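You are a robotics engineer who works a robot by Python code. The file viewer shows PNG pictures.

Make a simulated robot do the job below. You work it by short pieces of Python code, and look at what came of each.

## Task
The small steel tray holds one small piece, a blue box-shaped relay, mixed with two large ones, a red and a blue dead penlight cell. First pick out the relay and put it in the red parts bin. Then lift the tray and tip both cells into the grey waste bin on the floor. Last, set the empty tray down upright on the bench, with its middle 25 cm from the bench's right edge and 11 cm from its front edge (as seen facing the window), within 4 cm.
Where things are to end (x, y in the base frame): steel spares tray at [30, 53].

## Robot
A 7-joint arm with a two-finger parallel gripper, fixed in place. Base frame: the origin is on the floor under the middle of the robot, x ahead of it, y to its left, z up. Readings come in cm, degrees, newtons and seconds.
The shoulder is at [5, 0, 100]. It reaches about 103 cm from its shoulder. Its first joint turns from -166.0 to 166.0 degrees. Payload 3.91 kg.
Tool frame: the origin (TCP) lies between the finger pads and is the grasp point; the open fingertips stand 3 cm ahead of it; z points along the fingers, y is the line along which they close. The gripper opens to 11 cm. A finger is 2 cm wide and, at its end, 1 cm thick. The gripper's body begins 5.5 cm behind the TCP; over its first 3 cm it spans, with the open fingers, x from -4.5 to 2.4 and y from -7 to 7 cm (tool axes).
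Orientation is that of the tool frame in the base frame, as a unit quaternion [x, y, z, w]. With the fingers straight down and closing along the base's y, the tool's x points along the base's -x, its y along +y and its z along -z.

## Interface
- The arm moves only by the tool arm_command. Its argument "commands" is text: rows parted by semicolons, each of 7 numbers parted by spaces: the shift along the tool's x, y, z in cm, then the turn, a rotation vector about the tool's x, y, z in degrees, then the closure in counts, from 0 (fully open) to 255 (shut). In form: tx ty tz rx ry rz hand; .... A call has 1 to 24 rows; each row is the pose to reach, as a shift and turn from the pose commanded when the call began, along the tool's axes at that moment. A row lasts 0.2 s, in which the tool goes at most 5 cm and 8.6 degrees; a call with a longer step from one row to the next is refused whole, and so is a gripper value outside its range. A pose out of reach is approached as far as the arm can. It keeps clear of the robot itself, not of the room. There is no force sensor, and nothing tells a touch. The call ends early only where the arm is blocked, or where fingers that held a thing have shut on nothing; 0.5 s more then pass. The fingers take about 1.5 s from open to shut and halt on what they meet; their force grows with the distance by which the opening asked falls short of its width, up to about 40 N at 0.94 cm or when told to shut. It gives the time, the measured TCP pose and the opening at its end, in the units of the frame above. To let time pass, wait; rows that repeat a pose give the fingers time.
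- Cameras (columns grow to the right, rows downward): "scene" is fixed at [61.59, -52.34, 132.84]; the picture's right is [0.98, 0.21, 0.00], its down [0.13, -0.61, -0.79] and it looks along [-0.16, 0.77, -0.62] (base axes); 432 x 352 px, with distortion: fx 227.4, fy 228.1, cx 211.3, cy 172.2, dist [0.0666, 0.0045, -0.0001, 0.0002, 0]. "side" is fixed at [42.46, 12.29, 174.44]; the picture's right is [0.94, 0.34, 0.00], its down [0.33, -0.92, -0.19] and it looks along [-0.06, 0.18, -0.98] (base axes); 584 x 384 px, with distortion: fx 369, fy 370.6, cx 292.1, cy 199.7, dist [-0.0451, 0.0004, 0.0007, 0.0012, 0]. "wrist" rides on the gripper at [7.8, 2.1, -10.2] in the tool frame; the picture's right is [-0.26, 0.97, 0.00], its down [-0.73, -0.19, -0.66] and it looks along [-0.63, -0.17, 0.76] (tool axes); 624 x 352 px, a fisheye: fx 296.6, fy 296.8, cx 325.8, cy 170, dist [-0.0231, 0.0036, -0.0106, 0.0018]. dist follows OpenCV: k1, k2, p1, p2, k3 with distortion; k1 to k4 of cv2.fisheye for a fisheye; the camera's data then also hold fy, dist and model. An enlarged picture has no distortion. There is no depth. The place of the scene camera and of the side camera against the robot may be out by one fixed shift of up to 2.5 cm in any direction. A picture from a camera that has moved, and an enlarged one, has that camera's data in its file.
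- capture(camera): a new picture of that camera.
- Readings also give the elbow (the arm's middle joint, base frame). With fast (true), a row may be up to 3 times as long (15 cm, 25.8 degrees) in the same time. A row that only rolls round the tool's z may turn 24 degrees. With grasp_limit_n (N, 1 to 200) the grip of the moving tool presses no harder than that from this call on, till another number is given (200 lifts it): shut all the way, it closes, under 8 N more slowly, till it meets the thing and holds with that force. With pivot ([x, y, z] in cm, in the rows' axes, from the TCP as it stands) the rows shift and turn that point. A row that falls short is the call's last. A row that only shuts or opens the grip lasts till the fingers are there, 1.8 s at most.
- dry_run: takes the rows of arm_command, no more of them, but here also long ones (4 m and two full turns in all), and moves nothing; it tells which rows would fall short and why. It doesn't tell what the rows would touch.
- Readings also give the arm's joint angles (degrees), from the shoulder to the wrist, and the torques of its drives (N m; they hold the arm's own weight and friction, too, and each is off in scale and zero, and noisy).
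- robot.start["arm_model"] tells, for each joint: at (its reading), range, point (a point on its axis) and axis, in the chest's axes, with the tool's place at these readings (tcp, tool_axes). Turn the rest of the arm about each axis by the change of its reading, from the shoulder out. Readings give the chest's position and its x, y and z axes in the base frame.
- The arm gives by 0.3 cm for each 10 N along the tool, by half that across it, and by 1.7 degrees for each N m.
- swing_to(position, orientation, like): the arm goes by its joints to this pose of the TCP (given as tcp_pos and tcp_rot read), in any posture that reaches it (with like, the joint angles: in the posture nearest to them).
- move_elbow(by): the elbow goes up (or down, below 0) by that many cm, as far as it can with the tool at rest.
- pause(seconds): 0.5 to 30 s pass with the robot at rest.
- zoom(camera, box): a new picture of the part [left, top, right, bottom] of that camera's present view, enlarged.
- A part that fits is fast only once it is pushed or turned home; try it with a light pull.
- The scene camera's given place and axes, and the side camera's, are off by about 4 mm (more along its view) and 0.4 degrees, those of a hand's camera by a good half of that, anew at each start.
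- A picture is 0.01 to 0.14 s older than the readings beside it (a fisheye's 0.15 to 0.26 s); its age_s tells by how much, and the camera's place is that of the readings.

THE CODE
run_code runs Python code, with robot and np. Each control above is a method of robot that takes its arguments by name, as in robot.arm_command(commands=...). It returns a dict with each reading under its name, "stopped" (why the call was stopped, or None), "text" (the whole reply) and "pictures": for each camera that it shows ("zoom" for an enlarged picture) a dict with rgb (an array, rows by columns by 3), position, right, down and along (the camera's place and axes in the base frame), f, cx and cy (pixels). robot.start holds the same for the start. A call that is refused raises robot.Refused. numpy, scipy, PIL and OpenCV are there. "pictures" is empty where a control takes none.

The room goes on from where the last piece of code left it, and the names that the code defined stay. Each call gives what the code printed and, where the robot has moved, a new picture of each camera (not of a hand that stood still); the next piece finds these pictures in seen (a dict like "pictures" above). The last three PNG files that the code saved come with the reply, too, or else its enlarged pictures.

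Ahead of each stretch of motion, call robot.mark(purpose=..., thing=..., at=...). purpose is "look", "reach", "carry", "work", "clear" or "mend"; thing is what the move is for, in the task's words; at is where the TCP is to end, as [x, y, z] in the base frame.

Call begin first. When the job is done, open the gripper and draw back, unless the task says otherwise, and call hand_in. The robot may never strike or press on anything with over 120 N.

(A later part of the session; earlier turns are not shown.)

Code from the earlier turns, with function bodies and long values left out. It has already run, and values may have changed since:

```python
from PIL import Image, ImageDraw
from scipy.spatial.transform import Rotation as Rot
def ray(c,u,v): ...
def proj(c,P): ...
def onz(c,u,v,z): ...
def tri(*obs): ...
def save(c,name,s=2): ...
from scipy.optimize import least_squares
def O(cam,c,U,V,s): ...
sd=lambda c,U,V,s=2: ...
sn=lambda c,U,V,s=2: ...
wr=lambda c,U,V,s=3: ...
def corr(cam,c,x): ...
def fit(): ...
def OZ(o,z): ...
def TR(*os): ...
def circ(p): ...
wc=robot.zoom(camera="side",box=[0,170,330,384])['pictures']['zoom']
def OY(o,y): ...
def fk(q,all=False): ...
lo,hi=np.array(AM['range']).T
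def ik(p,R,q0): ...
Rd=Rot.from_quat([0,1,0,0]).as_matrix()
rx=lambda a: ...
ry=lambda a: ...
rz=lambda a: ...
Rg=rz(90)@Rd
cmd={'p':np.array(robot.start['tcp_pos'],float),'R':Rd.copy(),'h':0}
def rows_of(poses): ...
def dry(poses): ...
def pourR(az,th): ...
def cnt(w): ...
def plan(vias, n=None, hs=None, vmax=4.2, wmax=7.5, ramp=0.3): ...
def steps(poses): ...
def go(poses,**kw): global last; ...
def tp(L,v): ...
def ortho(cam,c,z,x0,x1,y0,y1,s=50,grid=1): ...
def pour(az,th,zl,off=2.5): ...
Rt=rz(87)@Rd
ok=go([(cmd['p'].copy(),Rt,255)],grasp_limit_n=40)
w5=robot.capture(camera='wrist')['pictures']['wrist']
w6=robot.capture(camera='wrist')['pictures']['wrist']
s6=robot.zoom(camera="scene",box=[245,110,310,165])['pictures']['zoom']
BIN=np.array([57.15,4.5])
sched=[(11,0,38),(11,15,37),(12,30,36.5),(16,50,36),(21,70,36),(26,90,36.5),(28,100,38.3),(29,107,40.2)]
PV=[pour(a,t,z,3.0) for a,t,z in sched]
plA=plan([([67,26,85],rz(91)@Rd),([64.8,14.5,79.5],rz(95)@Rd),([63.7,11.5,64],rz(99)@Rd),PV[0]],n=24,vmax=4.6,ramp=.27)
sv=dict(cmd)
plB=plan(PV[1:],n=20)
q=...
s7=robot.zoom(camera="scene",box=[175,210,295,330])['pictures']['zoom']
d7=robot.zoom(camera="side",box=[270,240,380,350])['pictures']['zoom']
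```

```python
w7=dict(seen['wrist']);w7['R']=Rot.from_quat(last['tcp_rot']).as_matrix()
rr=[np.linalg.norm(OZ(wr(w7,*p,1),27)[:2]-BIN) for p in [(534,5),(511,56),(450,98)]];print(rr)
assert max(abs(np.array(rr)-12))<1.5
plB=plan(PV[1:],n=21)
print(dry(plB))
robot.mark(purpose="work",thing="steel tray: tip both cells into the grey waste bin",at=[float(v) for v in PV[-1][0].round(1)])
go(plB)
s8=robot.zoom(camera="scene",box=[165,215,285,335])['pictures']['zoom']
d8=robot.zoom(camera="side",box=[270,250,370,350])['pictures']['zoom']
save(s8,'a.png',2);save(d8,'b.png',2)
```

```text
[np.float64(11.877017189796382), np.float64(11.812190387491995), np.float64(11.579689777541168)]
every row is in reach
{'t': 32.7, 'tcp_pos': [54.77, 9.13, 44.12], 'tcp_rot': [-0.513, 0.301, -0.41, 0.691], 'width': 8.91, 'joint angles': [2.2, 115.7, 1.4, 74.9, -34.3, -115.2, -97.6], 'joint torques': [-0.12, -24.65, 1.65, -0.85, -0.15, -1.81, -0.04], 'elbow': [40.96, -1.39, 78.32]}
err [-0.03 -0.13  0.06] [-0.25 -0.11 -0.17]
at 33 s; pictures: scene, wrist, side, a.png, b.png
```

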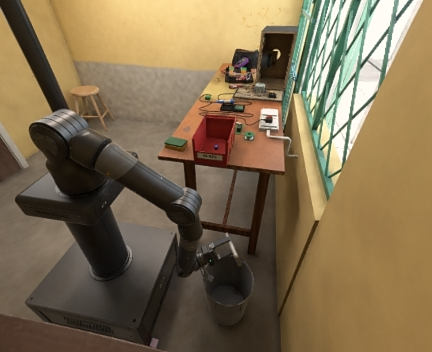

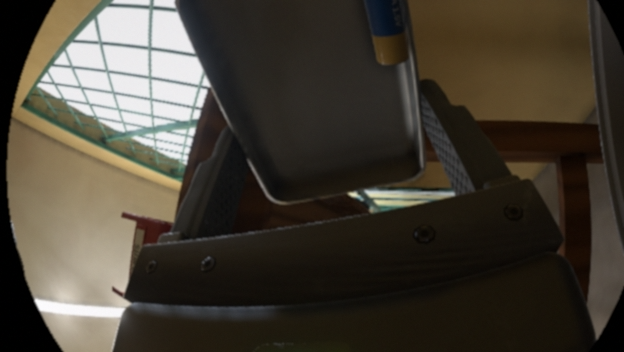

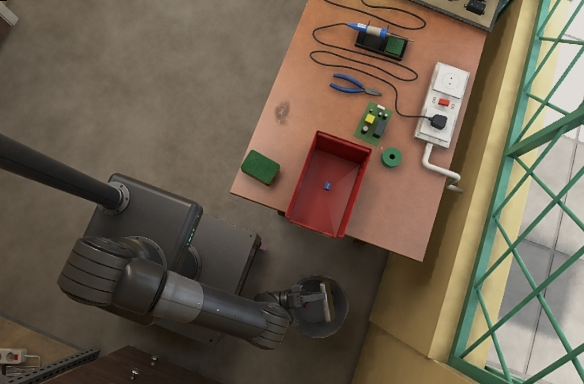

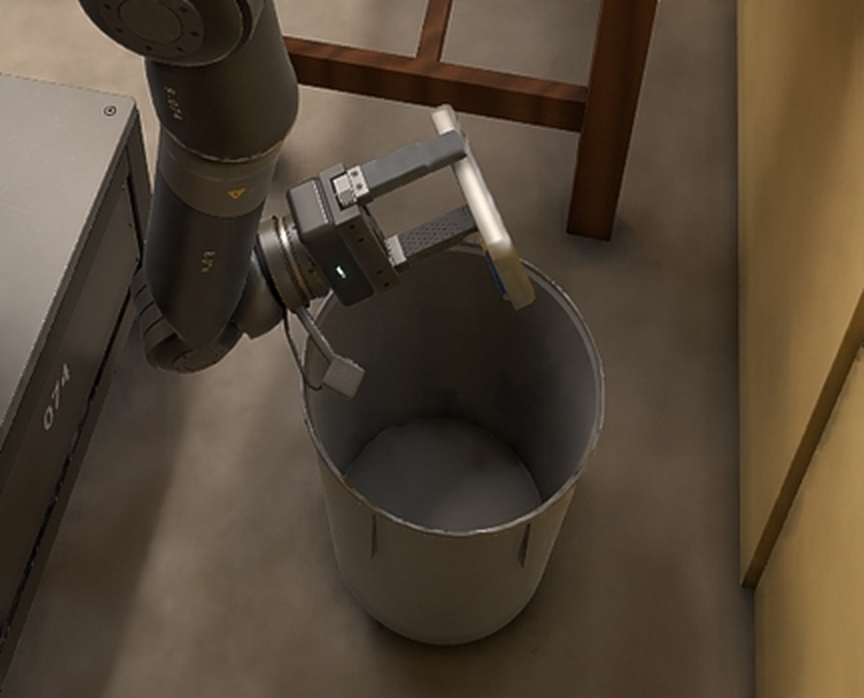

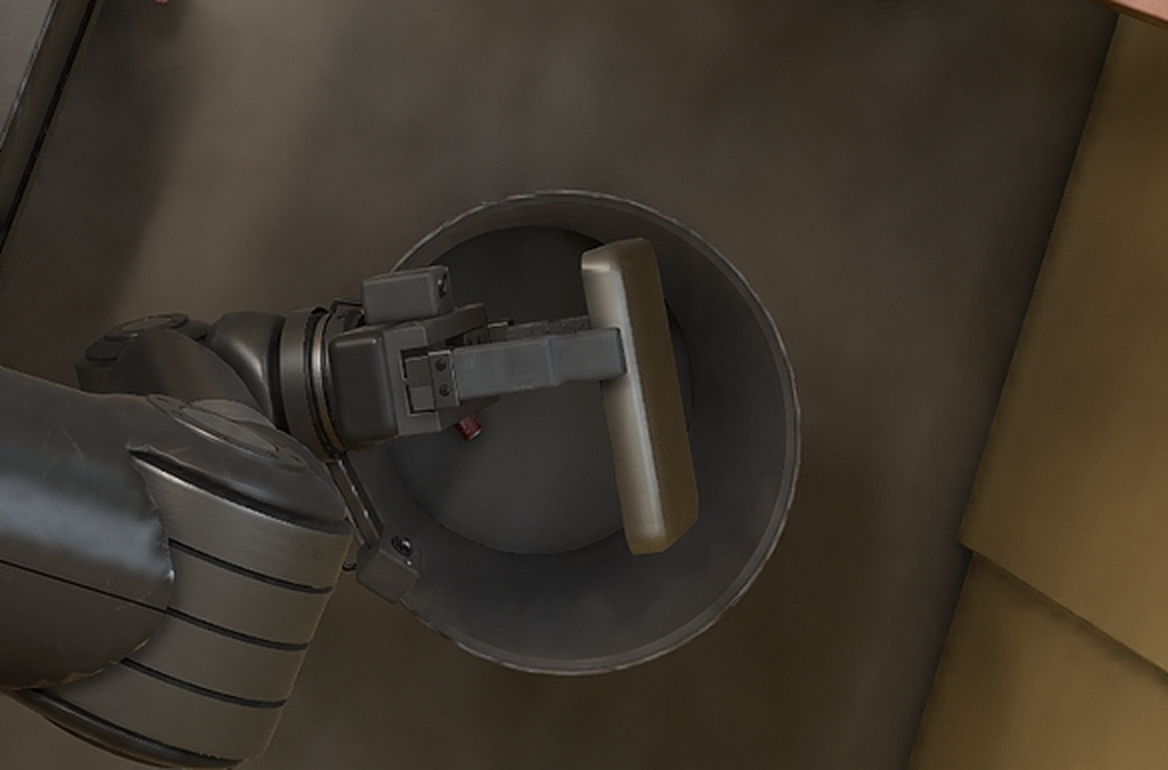

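```python
wz=robot.zoom(camera="wrist",box=[320,0,480,110])['pictures']['zoom']
a=np.array(wz['rgb']).astype(float);Image.fromarray((255*(a/255)**.55).astype(np.uint8)).resize((1248,704)).save('a.png')
sz=robot.zoom(camera="scene",box=[215,235,255,275])['pictures']['zoom'];save(sz,'b.png',2)
for th in (115,122,130,138):
  for az in (30,40,50):
    for zl in np.arange(40,56,1.):
        p,R=pour(az,th,zl,3.5);q,e=ik(p,R,np.array(last['joint angles']))
        if e<.05 and q[1]<116.5:
            ps=fk(q,True)[2];print(th,az,zl,p,q.round(0),ps[3].round(0),ps[5].round(0),dry([(p,R,255)])[:100]);break
print('drawers',OZ(sd(wc,470,612),0),OZ(sd(wc,800,745),0))
```

```text
115 30 44.0 [54.71  9.21 47.44] [  13.  116.   10.   75.  -53. -115. -106.] [40. -7. 78.] [39. -0. 39.] every row is in reach
115 40 44.0 [53.93  8.71 47.44] [  12.  115.    6.   73.  -59. -115. -101.] [41. -7. 79.] [40. -3. 39.] every row is in reach
115 50 43.0 [53.24  8.09 46.44] [  12.  116.    2.   68.  -65. -115.  -95.] [40. -7. 78.] [41. -6. 38.] every row is in reach
122 30 48.0 [54.36  9.01 51.02] [  20.  115.   17.   77.  -66. -115. -112.] [ 39. -11.  79.] [39.  0. 40.] every row is in reach
122 40 47.0 [53.62  8.46 50.02] [  19.  116.   13.   73.  -71. -115. -105.] [ 39. -11.  78.] [40. -3. 39.] every row is in reach
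122 50 46.0 [52.99  7.79 49.02] [  19.  116.   10.   68.  -76. -115.  -98.] [ 39. -11.  78.] [42. -6. 38.] every row is in reach
130 30 52.0 [54.03  8.82 54.48] [  26.  116.   23.   78.  -78. -115. -115.] [ 38. -15.  78.] [40.  1. 41.] every row is in reach
130 40 51.0 [53.33  8.21 53.48] [  25.  116.   20.   75.  -82. -115. -108.] [ 38. -14.  78.] [41. -2. 40.] every row is in reach
130 50 50.0 [52.74  7.49 52.48] [  25.  116.   17.   70.  -88. -115. -100.] [ 38. -14.  78.] [43. -5. 39.] every row is in reach
138 50 55.0 [52.54  7.26 56.9 ] [  31.  116.   25.   74.  -97. -115. -102.] [ 37. -17.  79.] [44. -3. 42.] every row is in reach
drawers [-16.21 -43.66   0.  ] [ 31.09 -44.     0.  ]
at 33 s; pictures: scene, wrist, side, a.png, b.png
```

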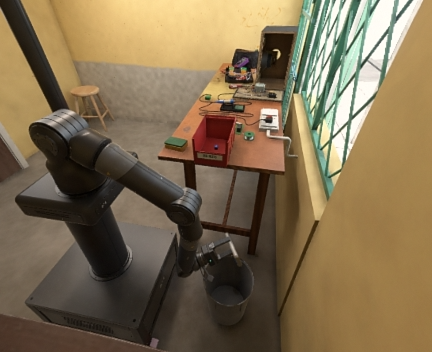

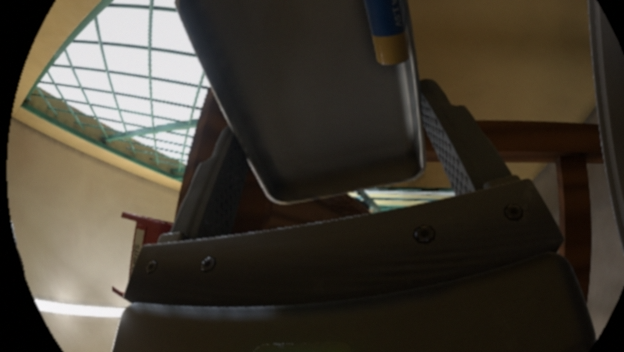

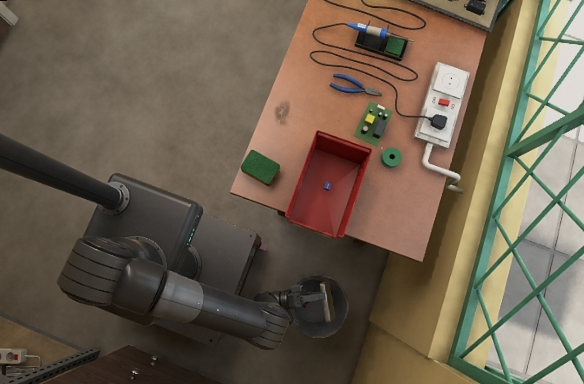

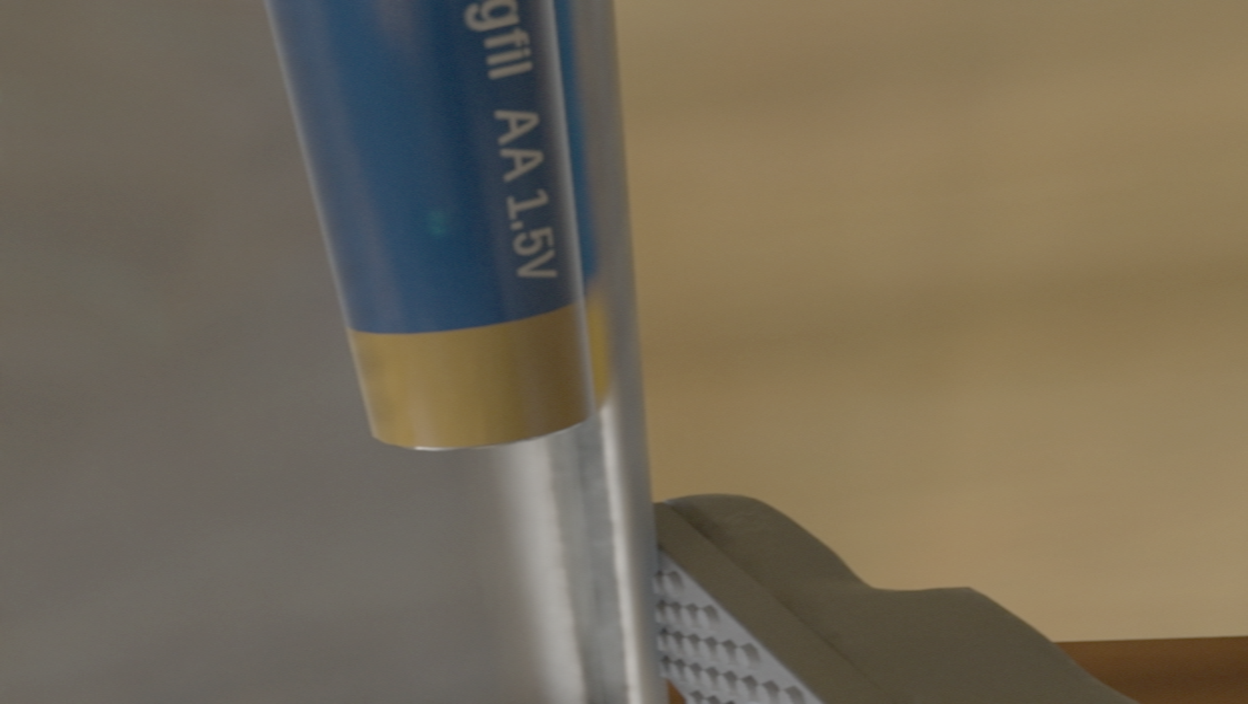

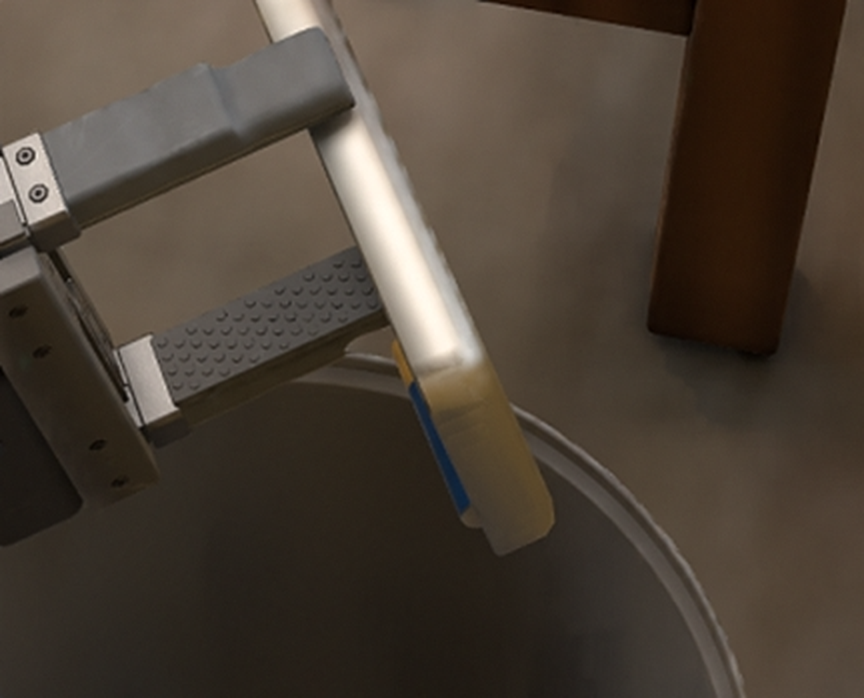

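```python
PV2=[pour(34,115,44.3,3.2),pour(39,122,47.6,3.3),pour(44,130,51.3,3.4)]
plC=plan(PV2,n=9);plC+= [plC[-1]]
print(steps(plC),dry(plC))
robot.mark(purpose="work",thing="steel tray: tip both cells into the grey waste bin",at=[float(v) for v in PV2[-1][0].round(1)])
go(plC)
s9=robot.zoom(camera="scene",box=[165,205,295,335])['pictures']['zoom']
d9=robot.zoom(camera="side",box=[270,250,370,350])['pictures']['zoom']
save(s9,'a.png',2);save(d9,'b.png',2)
```

```text
(10, np.float64(1.617375309755871), np.float64(4.359392307060093)) every row is in reach
{'t': 35.1, 'tcp_pos': [53.03, 7.78, 53.92], 'tcp_rot': [-0.389, 0.166, -0.354, 0.834], 'width': 8.91, 'joint angles': [26.6, 114.9, 19.2, 75.3, -85.9, -114.2, -105.9], 'joint torques': [0.0, -24.17, 5.15, 0.6, -0.24, -1.39, -0.03], 'elbow': [38.01, -15.2, 78.93]}
err [ 0.02 -0.09  0.14] [ 0.03  0.09 -0.04]
at 35 s; pictures: scene, wrist, side, a.png, b.png
```

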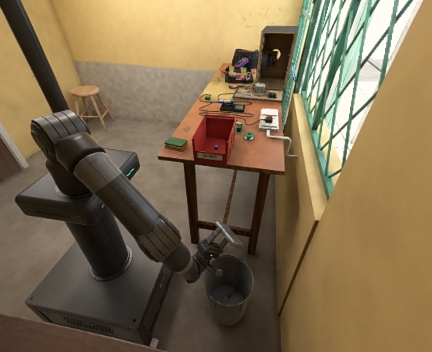

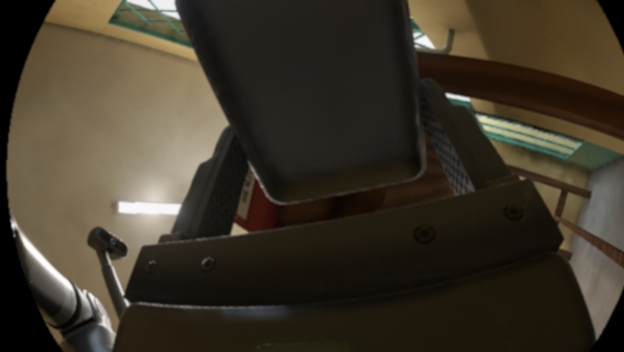

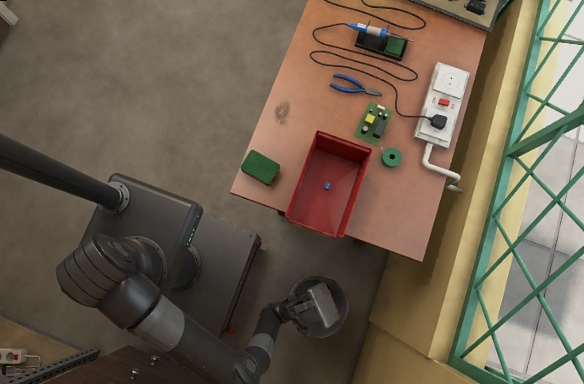

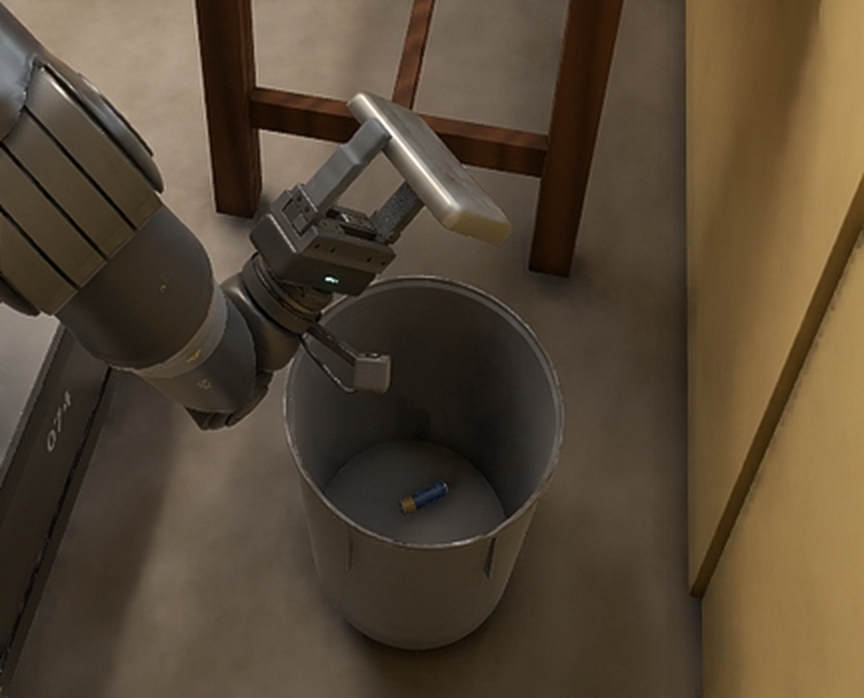

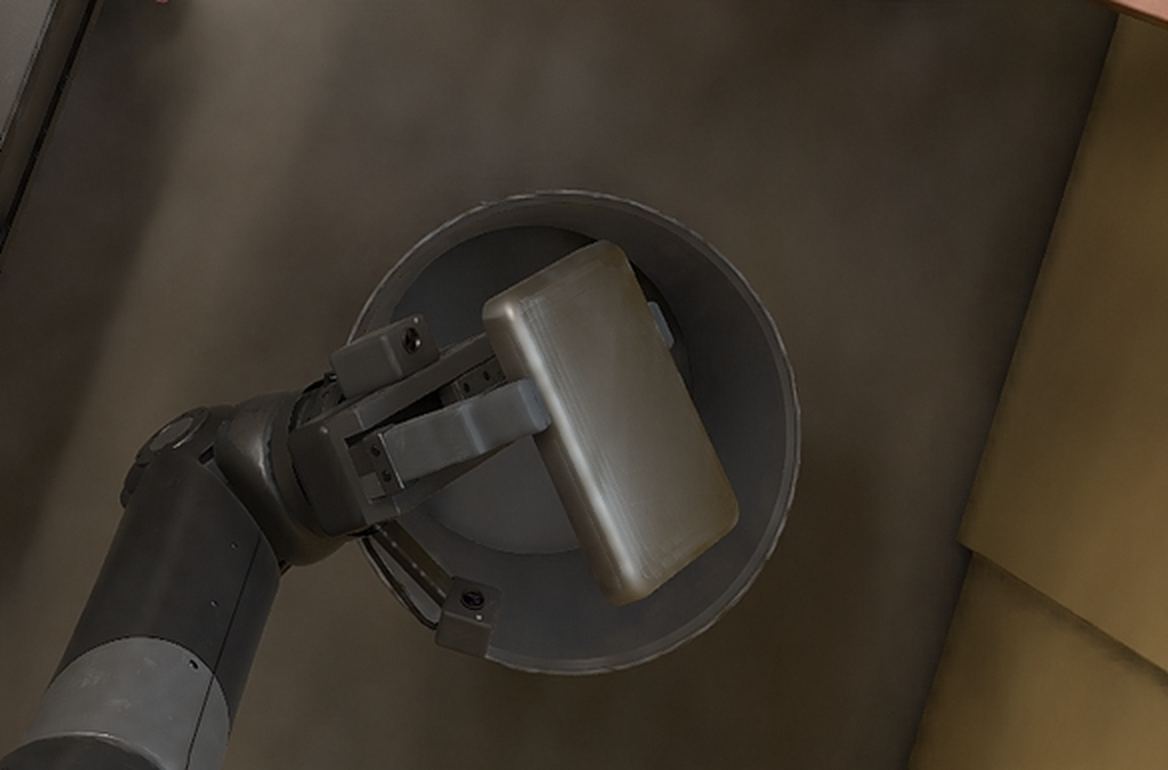

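```python
END=np.array([29.8,55.4,79.42])
viasD=[([54,8,57],pourR(33,112)),([54,8.5,64],pourR(20,80)),([53,9.5,74],pourR(10,46)),([50.5,12.5,86],pourR(4,16)),([46,21,95],pourR(0,0)),([38.5,38,96],Rg),([31.5,52.5,94],Rg),([29.85,55.35,87.5],Rg),(END,Rg)]
plD=plan(viasD,n=37,vmax=4.4,ramp=.18)
print(steps(plD))
print(dry(plD[:24]));print(dry(plD[1::2]+[plD[-1]]))
def boxd(p,a,b): return np.linalg.norm(np.maximum(0,np.maximum(np.array(a)-p,p-np.array(b))),axis=-1)
hand=np.array([[x,y,z] for x in np.linspace(-4.3,8.8,8) for y in np.linspace(-4.5,4.5,5) for z in(1.5,3.4)]+[[x,y,z] for x in(-1,1) for y in(-6,6) for z in(3,0,-3,-6)]+[[x,y,z] for x in(-4.5,2.4) for y in(-6,0,6) for z in(-5.5,-10.5)]+[[x,y,z] for x in(6.5,10.5) for y in(.5,4) for z in(-9.4,-12)])
q=np.array(last['joint angles'])
for p,R,h in plD:
    q,e=ik(p,R,q);ps=fk(q,True)[2];H=p+hand@R.T
    print(p.round(1),q.round(0),round(e,2),ps[3].round(0),ps[5].round(0),'red',boxd(H,[36.5,25.2,76],[51.6,48.7,88.6]).min().round(1),'bench',boxd(H,[19,28,0],[75,200,75.95]).min().round(1))
```

```text
(37, np.float64(4.966171070309238), np.float64(7.5657889411730155))
would fall short: row 19 (row 19: joint 7 at its end (1 is at the shoulder); short by 2.2 cm and 5.0 degrees; another posture of the arm reaches the last pose)
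would fall short: row 10 (row 10: joint 7 at its end (1 is at the shoulder); short by 5.7 cm and 11.0 degrees; another posture of the arm reaches the last pose)
[53.   7.9 53.8] [  27.  115.   19.   75.  -86. -114. -106.] 0.0 [ 38. -15.  79.] [42. -3. 41.] red 21.9 bench 13.2
[53.1  7.9 54. ] [  27.  114.   19.   76.  -85. -113. -107.] 0.0 [ 38. -15.  79.] [41. -3. 41.] red 21.7 bench 13.3
[53.3  7.9 54.4] [  27.  113.   19.   79.  -83. -111. -108.] 0.0 [ 39. -16.  80.] [41. -3. 42.] red 21.3 bench 13.3
[53.5  7.9 55. ] [  28.  111.   19.   83.  -81. -109. -110.] 0.0 [ 39. -17.  82.] [40. -3. 44.] red 20.6 bench 13.4
[53.8  7.9 55.8] [  29.  108.   19.   89.  -78. -106. -113.] 0.0 [ 39. -18.  83.] [39. -3. 46.] red 19.8 bench 13.5
[54.   8.  56.9] [  30.  105.   19.   96.  -73. -102. -117.] 0.0 [ 40. -19.  86.] [38. -2. 49.] red 18.8 bench 13.7
[54.   8.1 58.2] [  31.  101.   20.  103.  -67.  -98. -120.] 0.0 [ 41. -20.  89.] [37. -2. 53.] red 17.7 bench 13.9
[54.   8.2 59.6] [  31.   97.   21.  110.  -60.  -94. -123.] 0.0 [ 41. -20.  92.] [36. -1. 57.] red 16.8 bench 14.1
[54.   8.3 61.2] [  32.   92.   22.  117.  -52.  -90. -125.] 0.0 [ 41. -21.  95.] [35. -0. 61.] red 15.9 bench 14.3
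[54.   8.4 62.8] [  32.   88.   25.  122.  -43.  -87. -128.] 0.0 [ 42. -21.  98.] [35.  1. 65.] red 15.1 bench 14.2
[54.   8.5 64.6] [  32.   83.   28.  128.  -33.  -83. -130.] 0.0 [ 42. -21. 102.] [35.  2. 69.] red 14.3 bench 14.0
[53.9  8.7 66.5] [  32.   78.   31.  132.  -23.  -78. -130.] 0.0 [ 41. -20. 106.] [35.  3. 73.] red 13.3 bench 13.8
[53.7  8.9 68.6] [  31.   72.   34.  135.  -11.  -72. -131.] 0.01 [ 41. -19. 110.] [36.  4. 78.] red 12.6 bench 13.7
[53.4  9.1 70.8] [  31.   65.   38.  138.    1.  -65. -131.] 0.01 [ 40. -18. 115.] [37.  5. 82.] red 12.0 bench 13.5
[53.1  9.4 73.2] [  29.   58.   41.  139.   14.  -57. -132.] 0.01 [ 39. -16. 120.] [38.  6. 87.] red 11.5 bench 13.4
[52.8  9.8 75.7] [  28.   49.   43.  139.   28.  -46. -135.] 0.01 [ 36. -13. 125.] [39.  8. 91.] red 11.0 bench 13.1
[52.3 10.3 78.6] [  24.   40.   42.  137.   43.  -34. -141.] 0.01 [ 33. -10. 130.] [41.  9. 96.] red 10.4 bench 12.9
[51.6 11.1 81.7] [  19.   31.   38.  135.   69.  -22. -159.] 0.04 [ 29.  -6. 134.] [ 43.  10. 100.] red 9.7 bench 12.8
[50.8 12.1 84.8] [  13.   26.   34.  135.   90.  -18. -172.] 2.57 [ 26.  -3. 137.] [ 42.  11. 103.] red 8.8 bench 12.6
[49.8 13.6 88.1] [  41.   54.   81.  134.   90.  -60. -172.] 5.51 [ 33. -20. 124.] [ 41.  15. 106.] red 7.2 bench 13.0
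[48.3 16.4 91.9] [  32.   96.  112.  127.   90. -113. -172.] 4.81 [ 43. -19.  97.] [ 43.  18. 112.] red 4.4 bench 14.1
[46.6 19.8 94.6] [  27.   95.  116.  122.   97. -115. -172.] 2.49 [ 44. -16.  98.] [ 44.  21. 115.] red 2.7 bench 15.6
[44.9 23.3 95.3] [  22.   95.  116.  119.   99. -115. -172.] 0.59 [ 45. -13.  98.] [ 45.  23. 116.] red 3.3 bench 15.9
[43.2 27.3 95.6] [  17.   93.  115.  117.   99. -114. -169.] 0.0 [46. -9. 99.] [ 43.  27. 116.] red 3.6 bench 16.3
[41.4 31.5 95.9] [  11.   92.  114.  115.   99. -113. -165.] 0.0 [ 47.  -5. 100.] [ 41.  32. 116.] red 3.9 bench 16.5
[39.5 35.8 96. ] [   6.   91.  113.  112.   98. -112. -162.] 0.0 [ 47.  -1. 101.] [ 40.  36. 116.] red 4.0 bench 16.6
[37.6 39.9 96. ] [  -0.   90.  112.  109.   98. -111. -160.] 0.0 [ 47.   4. 102.] [ 38.  40. 116.] red 4.0 bench 16.6
[35.5 44.4 95.7] [  -6.   89.  111.  105.   97. -110. -158.] 0.0 [ 46.   8. 102.] [ 36.  44. 116.] red 3.7 bench 16.3
[33.5 48.7 95.1] [ -12.   88.  109.  100.   95. -108. -156.] 0.0 [ 45.  12. 103.] [ 33.  49. 116.] red 3.1 bench 15.7
[31.8 52.  94.2] [ -17.   88.  108.   97.   94. -107. -156.] 0.0 [ 44.  16. 103.] [ 32.  52. 115.] red 2.2 bench 14.9
[30.5 54.3 91.6] [ -20.   90.  105.   95.   92. -105. -155.] 0.0 [ 43.  18. 101.] [ 30.  54. 112.] red 1.5 bench 12.2
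[29.8 55.4 87.4] [ -21.   92.  102.   95.   89. -103. -155.] 0.0 [43. 18. 99.] [ 30.  55. 108.] red 2.2 bench 8.1
[29.8 55.4 84.4] [ -20.   94.  100.   96.   87. -101. -155.] 0.0 [43. 18. 98.] [ 30.  55. 105.] red 2.2 bench 5.0
[29.8 55.4 82. ] [ -20.   96.   99.   96.   85.  -99. -155.] 0.0 [43. 18. 96.] [ 30.  55. 103.] red 2.2 bench 2.7
[29.8 55.4 80.4] [ -20.   97.   98.   96.   84.  -98. -155.] 0.0 [43. 18. 96.] [ 30.  55. 101.] red 2.2 bench 1.1
[29.8 55.4 79.6] [ -20.   98.   97.   96.   83.  -98. -155.] 0.0 [43. 18. 95.] [ 30.  55. 100.] red 2.2 bench 0.3
[29.8 55.4 79.4] [ -20.   98.   97.   96.   83.  -98. -155.] 0.0 [43. 18. 95.] [ 30.  55. 100.] red 2.2 bench 0.1
at 35 s; pictures: scene, wrist, side
```

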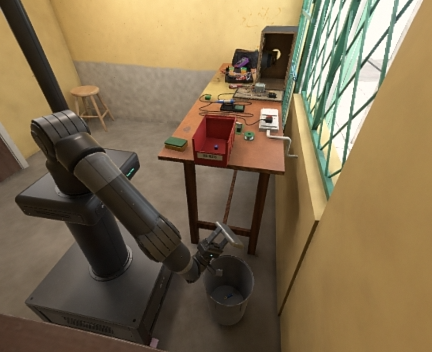

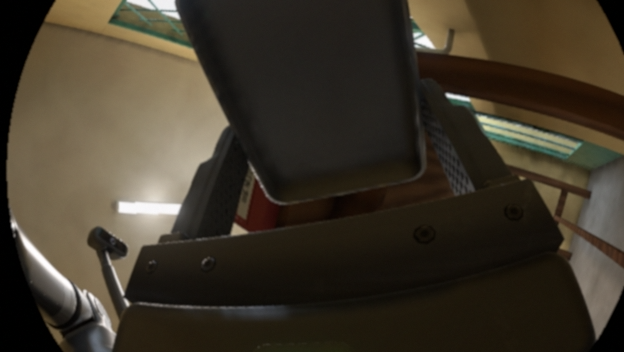

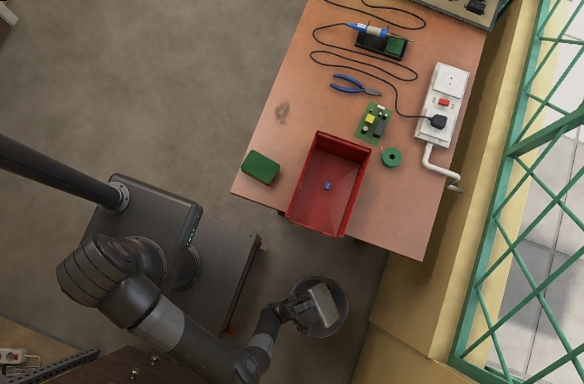

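```python
q0=np.array(last['joint angles'])
def ik0(p,R,q):
    def r(q):
        a,b=fk(q);return np.r_[a-p,np.degrees(Rot.from_matrix(b@R.T).as_rotvec())*.5,q[2]*.1]
    return least_squares(r,q,bounds=(lo,hi)).x
for tgt in ([50,12,95],[45,22,98],[38,38,98],[30,55,97]):
    tgt=np.array(tgt,float);q1=ik0(tgt,Rg,np.array([-20,20,0,110,0,45,-70.]));print(tgt,q1.round(1))
    q=q0.copy()
    for s in np.linspace(0,1,21):
        p,R,ps=fk(q0+(q1-q0)*s,True);H=p+hand@R.T
        d=(tgt-cmd['p']);d/=np.linalg.norm(d);dev=np.linalg.norm(np.cross(p-cmd['p'],d))
        q,e=ik(p,R,q)
        if round(s*20)%2==0:print('  ',p.round(1),'dev',dev.round(1),ps[3].round(0),'red',boxd(H,[36.5,25.2,76],[51.6,48.7,88.6]).min().round(1),'bench',boxd(H,[19,28,0],[75,200,75.95]).min().round(1),'maxx',H[:,0].max().round(0),'| rows',q.round(0),round(e,2))
```

```text
[50. 12. 95.] [-15.   14.8  -0.  117.9  -0.   47.3 -75. ]
   [52.9  7.8 54. ] dev 0.1 [ 38. -15.  79.] red 21.9 bench 13.3 maxx 63.0 | rows [  27.  115.   19.   75.  -86. -114. -106.] 0.0
   [60.1 10.1 55.2] dev 7.4 [ 42. -14.  86.] red 20.0 bench 11.5 maxx 70.0 | rows [  23.  105.   18.   80.  -78.  -97. -103.] 0.0
   [66.  11.6 56.6] dev 13.7 [ 45. -12.  93.] red 21.4 bench 10.9 maxx 75.0 | rows [  20.   95.   17.   84.  -70.  -80. -100.] 0.0
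   [70.7 12.1 58.7] dev 18.4 [ 46.  -9. 100.] red 21.0 bench 9.8 maxx 80.0 | rows [ 16.  85.  16.  88. -62. -64. -98.] 0.0
   [73.8 11.7 61.8] dev 21.5 [ 46.  -6. 107.] red 20.3 bench 9.6 maxx 83.0 | rows [ 13.  75.  15.  92. -53. -47. -96.] 0.0
   [75.  10.9 66.1] dev 22.9 [ 44.  -3. 114.] red 20.6 bench 10.4 maxx 85.0 | rows [  8.  65.  13.  97. -42. -32. -94.] 0.0
   [74.   9.9 71.3] dev 22.2 [ 42.  -1. 121.] red 19.9 bench 11.5 maxx 83.0 | rows [  3.  55.   9. 101. -33. -17. -90.] 0.0
   [70.8  9.4 77.1] dev 19.5 [ 37.   2. 127.] red 17.2 bench 12.5 maxx 80.0 | rows [ -3.  45.   6. 105. -26.  -1. -84.] 0.0
   [65.5  9.5 83.2] dev 14.7 [ 32.   3. 132.] red 13.9 bench 14.1 maxx 73.0 | rows [ -5.  35.   5. 109. -20.  15. -78.] 0.0
   [58.5 10.4 89.2] dev 8.1 [ 26.   4. 137.] red 11.4 bench 16.5 maxx 65.0 | rows [ -6.  25.   8. 114. -13.  32. -74.] 0.0
   [50. 12. 95.] dev 0.0 [ 19.   4. 140.] red 9.4 bench 19.5 maxx 56.0 | rows [ -6.  15.  11. 118.  -4.  47. -72.] 0.0
[45. 22. 98.] [-28.9  11.3   0.  117.5  -0.   51.1 -61.1]
   [52.9  7.8 54. ] dev 0.2 [ 38. -15.  79.] red 21.9 bench 13.3 maxx 63.0 | rows [  27.  115.   19.   75.  -86. -114. -106.] 0.0
   [60.1 11.4 55.4] dev 8.0 [ 42. -13.  86.] red 19.2 bench 10.2 maxx 70.0 | rows [  22.  105.   18.   80.  -79.  -97. -102.] 0.0
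   [66.  14.4 57. ] dev 14.6 [ 45. -10.  93.] red 19.9 bench 8.0 maxx 75.0 | rows [ 18.  95.  18.  84. -71. -79. -98.] 0.0
   [70.4 16.6 59.4] dev 19.7 [ 47.  -6. 101.] red 18.2 bench 5.4 maxx 80.0 | rows [ 13.  85.  17.  88. -63. -62. -94.] 0.0
   [73.2 18.  63. ] dev 23.0 [ 46.  -2. 108.] red 16.4 bench 3.3 maxx 83.0 | rows [  9.  75.  17.  92. -53. -45. -92.] 0.0
   [74.  18.9 67.7] dev 24.4 [ 44.   1. 116.] red 15.6 bench 2.2 maxx 84.0 | rows [  3.  64.  15.  96. -41. -29. -89.] 0.0
   [72.6 19.5 73.4] dev 23.6 [ 40.   5. 122.] red 12.1 bench 1.8 maxx 82.0 | rows [ -5.  53.  10. 101. -30. -14. -85.] 0.0
   [68.8 20.  79.6] dev 20.7 [ 35.   7. 128.] red 7.8 bench 3.2 maxx 78.0 | rows [-12.  42.   6. 105. -22.   1. -78.] 0.0
   [62.7 20.6 86. ] dev 15.6 [ 29.   8. 134.] red 3.4 bench 6.6 maxx 70.0 | rows [-18.  32.   4. 109. -17.  18. -70.] 0.0
   [54.6 21.4 92.1] dev 8.5 [ 22.   8. 138.] red 0.1 bench 12.2 maxx 61.0 | rows [-21.  22.   5. 113. -11.  35. -64.] 0.0
   [45. 22. 98.] dev 0.0 [ 16.   6. 141.] red 6.0 bench 18.7 maxx 51.0 | rows [-22.  11.   8. 118.  -2.  51. -59.] 0.0
[38. 38. 98.] [-49.   16.8   0.  109.7  -0.   53.4 -41. ]
   [52.9  7.8 54. ] dev 0.2 [ 38. -15.  79.] red 21.9 bench 13.3 maxx 63.0 | rows [  27.  115.   19.   75.  -86. -114. -106.] 0.0
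   [59.7 13.3 54.9] dev 8.5 [ 43. -12.  86.] red 18.5 bench 8.2 maxx 70.0 | rows [  21.  106.   19.   79.  -79.  -96. -100.] 0.0
   [65.1 18.5 56.1] dev 15.7 [46. -7. 92.] red 18.3 bench 3.9 maxx 74.0 | rows [ 15.  96.  19.  82. -72. -78. -94.] 0.0
   [69.  23.2 58.2] dev 21.3 [ 47.  -2. 100.] red 15.1 bench 0.0 maxx 79.0 | rows [  9.  87.  19.  86. -64. -59. -89.] 0.0
   [71.2 27.2 61.5] dev 25.0 [ 46.   3. 107.] red 13.0 bench 0.0 maxx 81.0 | rows [  3.  77.  20.  89. -54. -42. -86.] 0.0
   [71.3 30.7 66.2] dev 26.7 [ 44.   8. 114.] red 11.3 bench 0.0 maxx 81.0 | rows [ -5.  67.  18.  93. -40. -26. -83.] 0.01
   [69.1 33.7 71.9] dev 26.0 [ 40.  12. 120.] red 5.8 bench 0.0 maxx 79.0 | rows [-15.  57.  12.  96. -26. -12. -79.] 0.01
   [64.5 36.1 78.2] dev 22.9 [ 34.  15. 126.] red 1.7 bench 0.0 maxx 73.0 | rows [-27.  46.   5.  99. -16.   3. -70.] 0.01
   [57.5 37.7 84.8] dev 17.4 [ 28.  16. 132.] red 0.0 bench 3.4 maxx 65.0 | rows [-37.  36.   0. 103. -11.  19. -59.] 0.0
   [48.5 38.5 91.4] dev 9.6 [ 22.  15. 136.] red 0.0 bench 10.9 maxx 55.0 | rows [-43.  27.   0. 106.  -7.  37. -49.] 0.0
   [38. 38. 98.] dev 0.0 [ 15.  12. 139.] red 6.0 bench 18.6 maxx 44.0 | rows [-47.  17.   3. 110.  -1.  53. -40.] 0.0
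[30. 55. 97.] [-65.5  29.6   0.   91.4  -0.   59.1 -24.5]
   [52.9  7.8 54. ] dev 0.2 [ 38. -15.  79.] red 21.9 bench 13.3 maxx 63.0 | rows [  27.  115.   19.   75.  -86. -114. -106.] 0.0
   [59.5 14.7 53.8] dev 9.1 [ 43. -11.  85.] red 18.8 bench 6.8 maxx 69.0 | rows [ 19. 107.  19.  77. -80. -95. -98.] 0.0
   [64.6 21.6 54. ] dev 17.0 [46. -5. 91.] red 18.6 bench 0.9 maxx 74.0 | rows [ 12.  99.  19.  79. -73. -76. -91.] 0.0
   [68.3 28.1 55.4] dev 23.4 [47.  2. 97.] red 15.4 bench 0.0 maxx 78.0 | rows [  4.  91.  21.  80. -65. -57. -85.] 0.0
   [70.1 34.4 58.2] dev 27.9 [ 46.   8. 103.] red 14.1 bench 0.0 maxx 80.0 | rows [ -3.  83.  22.  82. -55. -38. -81.] 0.0
   [69.8 40.3 62.5] dev 30.2 [ 44.  14. 109.] red 11.9 bench 0.0 maxx 80.0 | rows [-12.  74.  20.  83. -39. -23. -79.] 0.01
   [66.8 45.7 68.1] dev 29.8 [ 39.  19. 115.] red 4.9 bench 0.0 maxx 77.0 | rows [-26.  64.  12.  85. -23.  -9. -72.] 0.01
   [61.1 50.4 74.7] dev 26.6 [ 34.  23. 121.] red 0.1 bench 0.0 maxx 70.0 | rows [-40.  55.   3.  87. -13.   7. -61.] 0.01
   [52.7 53.8 81.8] dev 20.4 [ 27.  24. 126.] red 0.0 bench 0.0 maxx 60.0 | rows [-51.  47.  -2.  88.  -8.  24. -48.] 0.0
   [42.1 55.5 89.2] dev 11.5 [ 21.  24. 131.] red 0.0 bench 8.3 maxx 49.0 | rows [-59.  38.  -3.  90.  -4.  41. -36.] 0.0
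   [30. 55. 97.] dev 0.0 [ 15.  22. 135.] red 5.4 bench 17.6 maxx 36.0 | rows [-66.  30.  -0.  91.   0.  59. -25.] 0.0
at 35 s; pictures: none, as the robot has not moved
```

```python
def Rl(az,th,yaw): # tilt th toward azimuth az, tray yaw 'yaw'
    return rz(az)@ry(-th)@rz(yaw-az)@Rg
def mk(a1,a2,a3):
    return [([54.5,8,56],Rl(42,112,40)),([55.5,8.5,62],Rl(a1,80,31)),([55,9.5,71],Rl(a2,46,20)),([51.5,12,85],Rl(a3,15,9)),([45,21,95.3],rz(2)@Rg),([37.5,38,96],Rg),([31,52.5,94],Rg),([29.85,55.35,87.5],Rg),(END,Rg)]
def sim(pl):
    q=q0.copy();Q=[q]
    for p,R,h in pl:
        q,e=ik(p,R,q);Q.append(q)
    return np.array(Q)
for a in [(35,30,25),(40,40,40),(44,44,44),(45,50,50),(48,56,60),(50,62,70),(40,50,70)]:
    pl=plan(mk(*a),n=39,vmax=4.4,ramp=.18);Q=sim(pl);d=np.diff(Q,axis=0)
    print(a,steps(pl),(d**2).sum().round(),abs(d).max(0).round(),Q[-1].round(),dry(pl[:24])[:60])
```

```text
(35, 30, 25) (39, np.float64(4.80343812245573), np.float64(7.182628236558764)) 4022.0 [ 8.  7.  6.  6.  7. 13.  7.] [-58.  44.  11.  96. -11.  41. -15.] every row is in reach
(40, 40, 40) (39, np.float64(4.805735834857239), np.float64(7.199072481511476)) 3515.0 [ 6.  7.  2.  6.  6. 12.  7.] [-47.  47.  27.  96. -29.  44.  -3.] every row is in reach
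(44, 44, 44) (39, np.float64(4.8054168883922435), np.float64(7.235532306159109)) 3561.0 [ 6.  6.  6.  6.  5. 13.  7.] [-43.  49.  33.  96. -34.  46.   1.] every row is in reach
(45, 50, 50) (39, np.float64(4.823928678448205), np.float64(7.284495647516443)) 3780.0 [ 7.  6.  9.  6.  6. 14.  7.] [-39.  51.  39.  96. -41.  48.   5.] every row is in reach
(48, 56, 60) (39, np.float64(4.883597525063613), np.float64(7.372740961307738)) 4646.0 [10.  6. 15.  6.  9. 17. 10.] [-34.  54.  46.  96. -48.  52.  10.] every row is in reach
(50, 62, 70) (39, np.float64(5.002659643226688), np.float64(7.474657732024195)) 8441.0 [18.  7. 14.  6. 19.  8. 28.] [ -86.   47.  -29.   96. -150.  -45.  133.] every row is in reach
(40, 50, 70) (39, np.float64(4.866774400007769), np.float64(7.347261613962992)) 3848.0 [ 7.  6.  8.  6.  6. 13.  7.] [-38.  51.  40.  96. -41.  49.   6.] every row is in reach
at 35 s; pictures: scene, wrist, side
```

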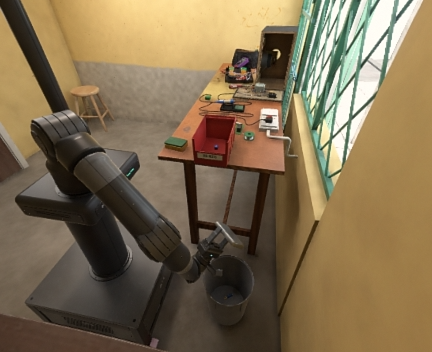

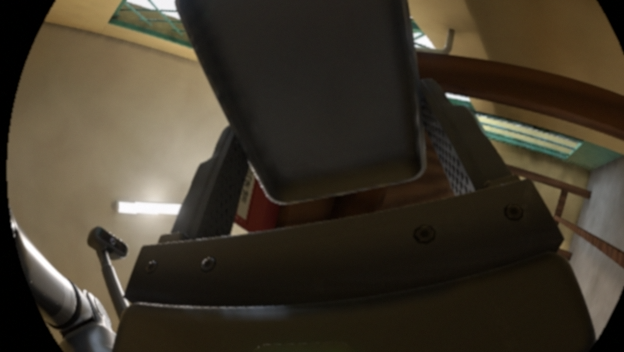

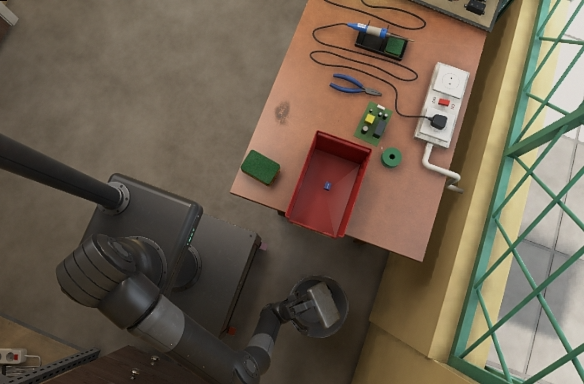

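```python
vE=[([54.5,8,56],Rl(42,112,40)),([55.5,8.5,62],Rl(39.5,80,31)),([55,9.5,71],Rl(38.5,46,20)),([51.5,11.5,84.5],Rl(37,16,10)),([47,16,94.5],rz(3)@Rg)]
plE=plan(vE,n=24,vmax=4.4,ramp=.2)
Q=sim(plE);print(steps(plE),abs(np.diff(Q,axis=0)).max(0).round(),Q[-1].round())
cl=[(boxd(p+hand@R.T,[36.5,25.2,76],[51.6,48.7,88.6]).min(),boxd(p+hand@R.T,[19,28,0],[75,200,75.95]).min()) for p,R,h in plE];print(np.min(cl,0))
t=dry(plE);print(t)
assert 'every row' in t and np.min(cl)>4
robot.mark(purpose="carry",thing="empty steel tray",at=[float(v) for v in END])
go(plE)
d10=robot.zoom(camera="side",box=[275,265,360,350])['pictures']['zoom']
w10=robot.capture(camera='wrist')['pictures']['wrist']
e10=robot.zoom(camera="side",box=[235,70,345,180])['pictures']['zoom']
save(d10,'a.png',2);save(w10,'b.png',2);ortho('side',e10,75.95,16,44,36,66,s=25,grid=2).save('c.png')
```

```text
(24, np.float64(3.770029223549888), np.float64(7.191171463123147)) [ 3.  7.  1.  6.  6. 13.  4.] [  3.  15.  27. 121.  -9.  46. -63.]
[ 5.3  11.99]
every row is in reach
{'t': 40.3, 'tcp_pos': [46.93, 15.97, 94.66], 'tcp_rot': [0.725, -0.689, -0.001, 0.002], 'width': 8.91, 'joint angles': [-0.5, 13.9, 22.8, 120.8, -7.3, 46.8, -65.2], 'joint torques': [-0.13, -16.47, 1.83, -11.11, 0.04, 0.02, 0.0], 'elbow': [18.69, 1.62, 139.94]}
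err [-0.07 -0.03  0.16] [-0.09  0.24 -0.08]
at 40 s; pictures: scene, wrist, side, a.png, b.png, c.png
```

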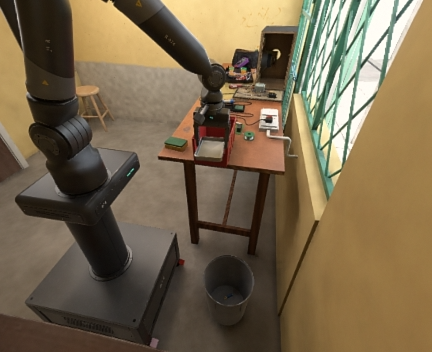

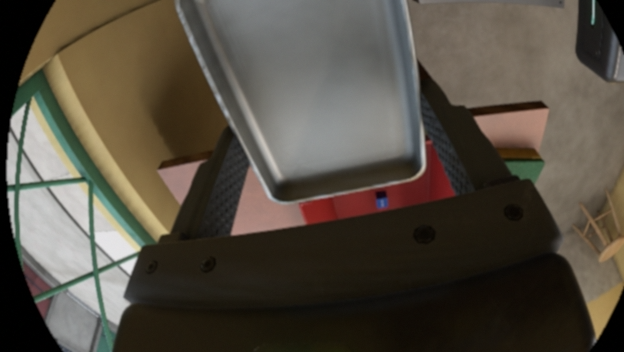

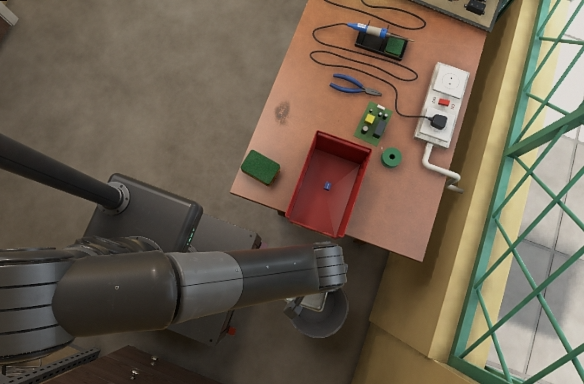

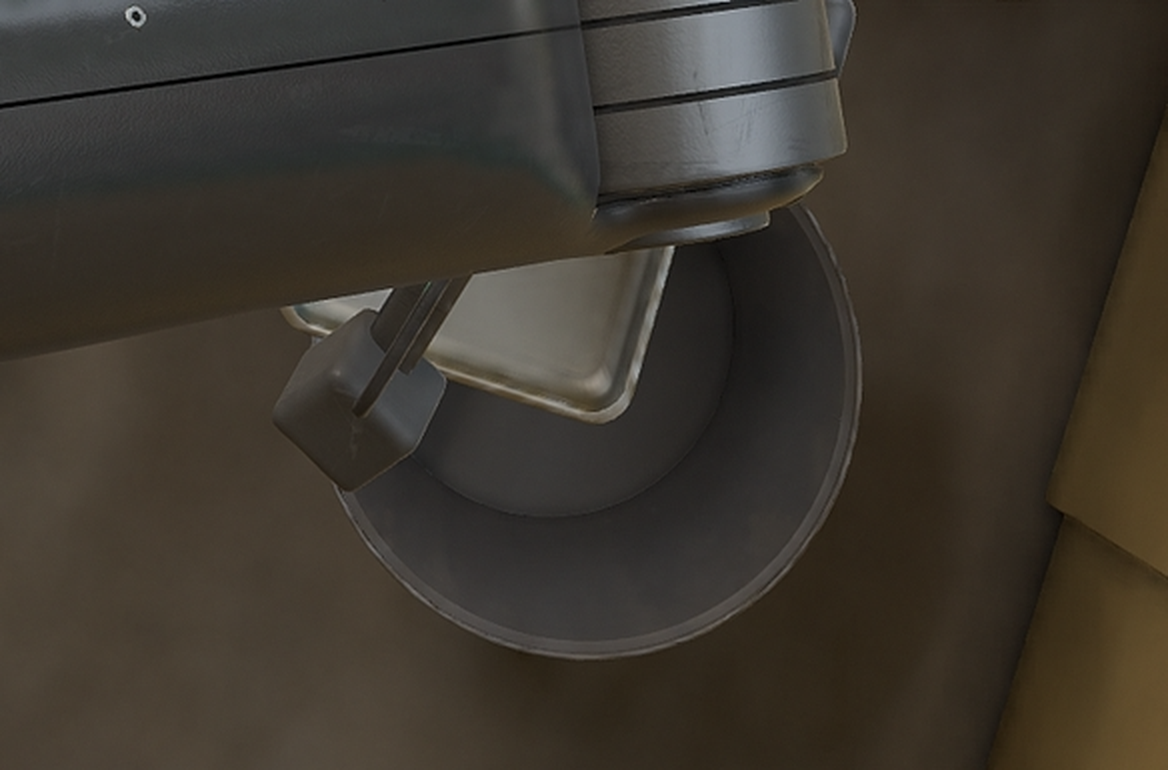

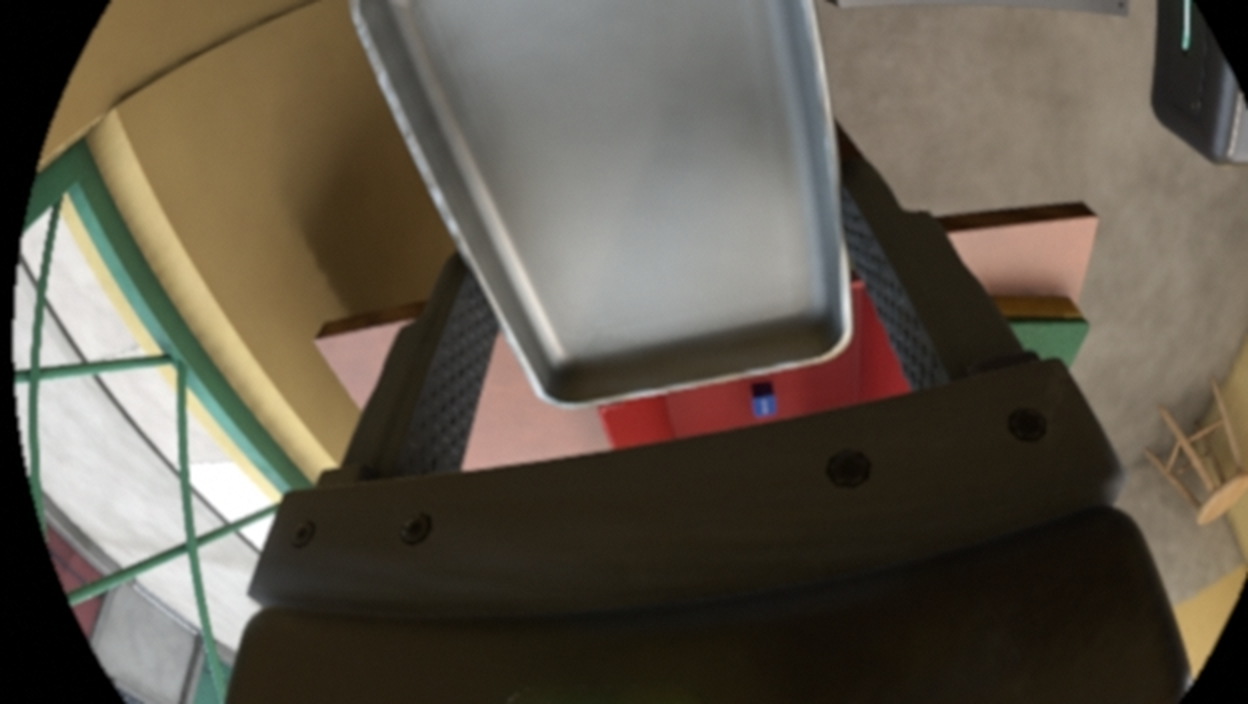

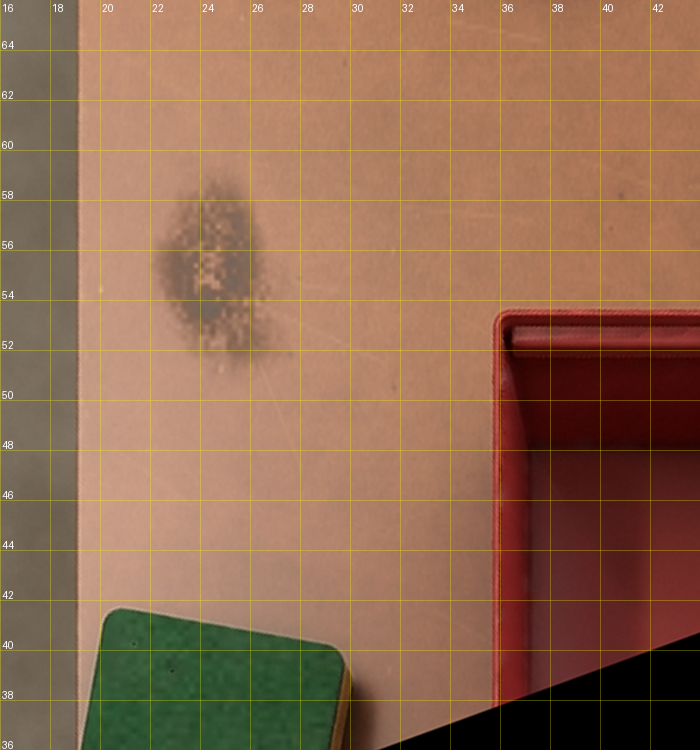

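```python
END=np.array([29.9,55.3,79.3])
plF=plan([([37,36,96],rz(1)@Rg),([30.8,52.3,94],Rg),([29.9,55.25,87.5],Rg),(END,Rg)],n=22,ramp=.3)
cl=[boxd(p+hand@R.T,[36.5,25.2,76],[51.6,48.7,88.6]).min() for p,R,h in plF];print(steps(plF),np.round(cl,1))
t=dry(plF);print(t)
assert 'every row' in t and min(cl)>1.5
robot.mark(purpose="carry",thing="empty steel tray",at=[float(v) for v in END])
go(plF)
d11=robot.zoom(camera="side",box=[275,265,360,350])['pictures']['zoom']
w11=robot.capture(camera='wrist')['pictures']['wrist']
s11=robot.zoom(camera="scene",box=[160,95,220,150])['pictures']['zoom']
save(d11,'a.png',2);save(w11,'b.png',2);save(s11,'c.png',2)
```

```text
(22, np.float64(4.059330354353906), np.float64(0.32080429192038784)) [5.2 4.8 4.  3.3 3.4 3.6 3.8 3.9 4.  4.  3.8 3.5 3.  2.5 1.8 2.  2.1 2.1
 2.1 2.1 2.1 2.1]
every row is in reach
{'t': 45.0, 'tcp_pos': [29.81, 55.37, 79.35], 'tcp_rot': [0.709, -0.706, 0.002, 0.0], 'width': 8.91, 'joint angles': [-49.1, 45.9, 23.3, 96.0, -24.5, 43.4, -6.0], 'joint torques': [0.57, -23.94, 3.77, -6.85, 0.11, -0.21, -0.08], 'elbow': [25.17, 25.49, 126.87]}
err [-0.09  0.07  0.05] [-0.16 -0.16  0.24]
at 45 s; pictures: scene, wrist, side, a.png, b.png, c.png
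```

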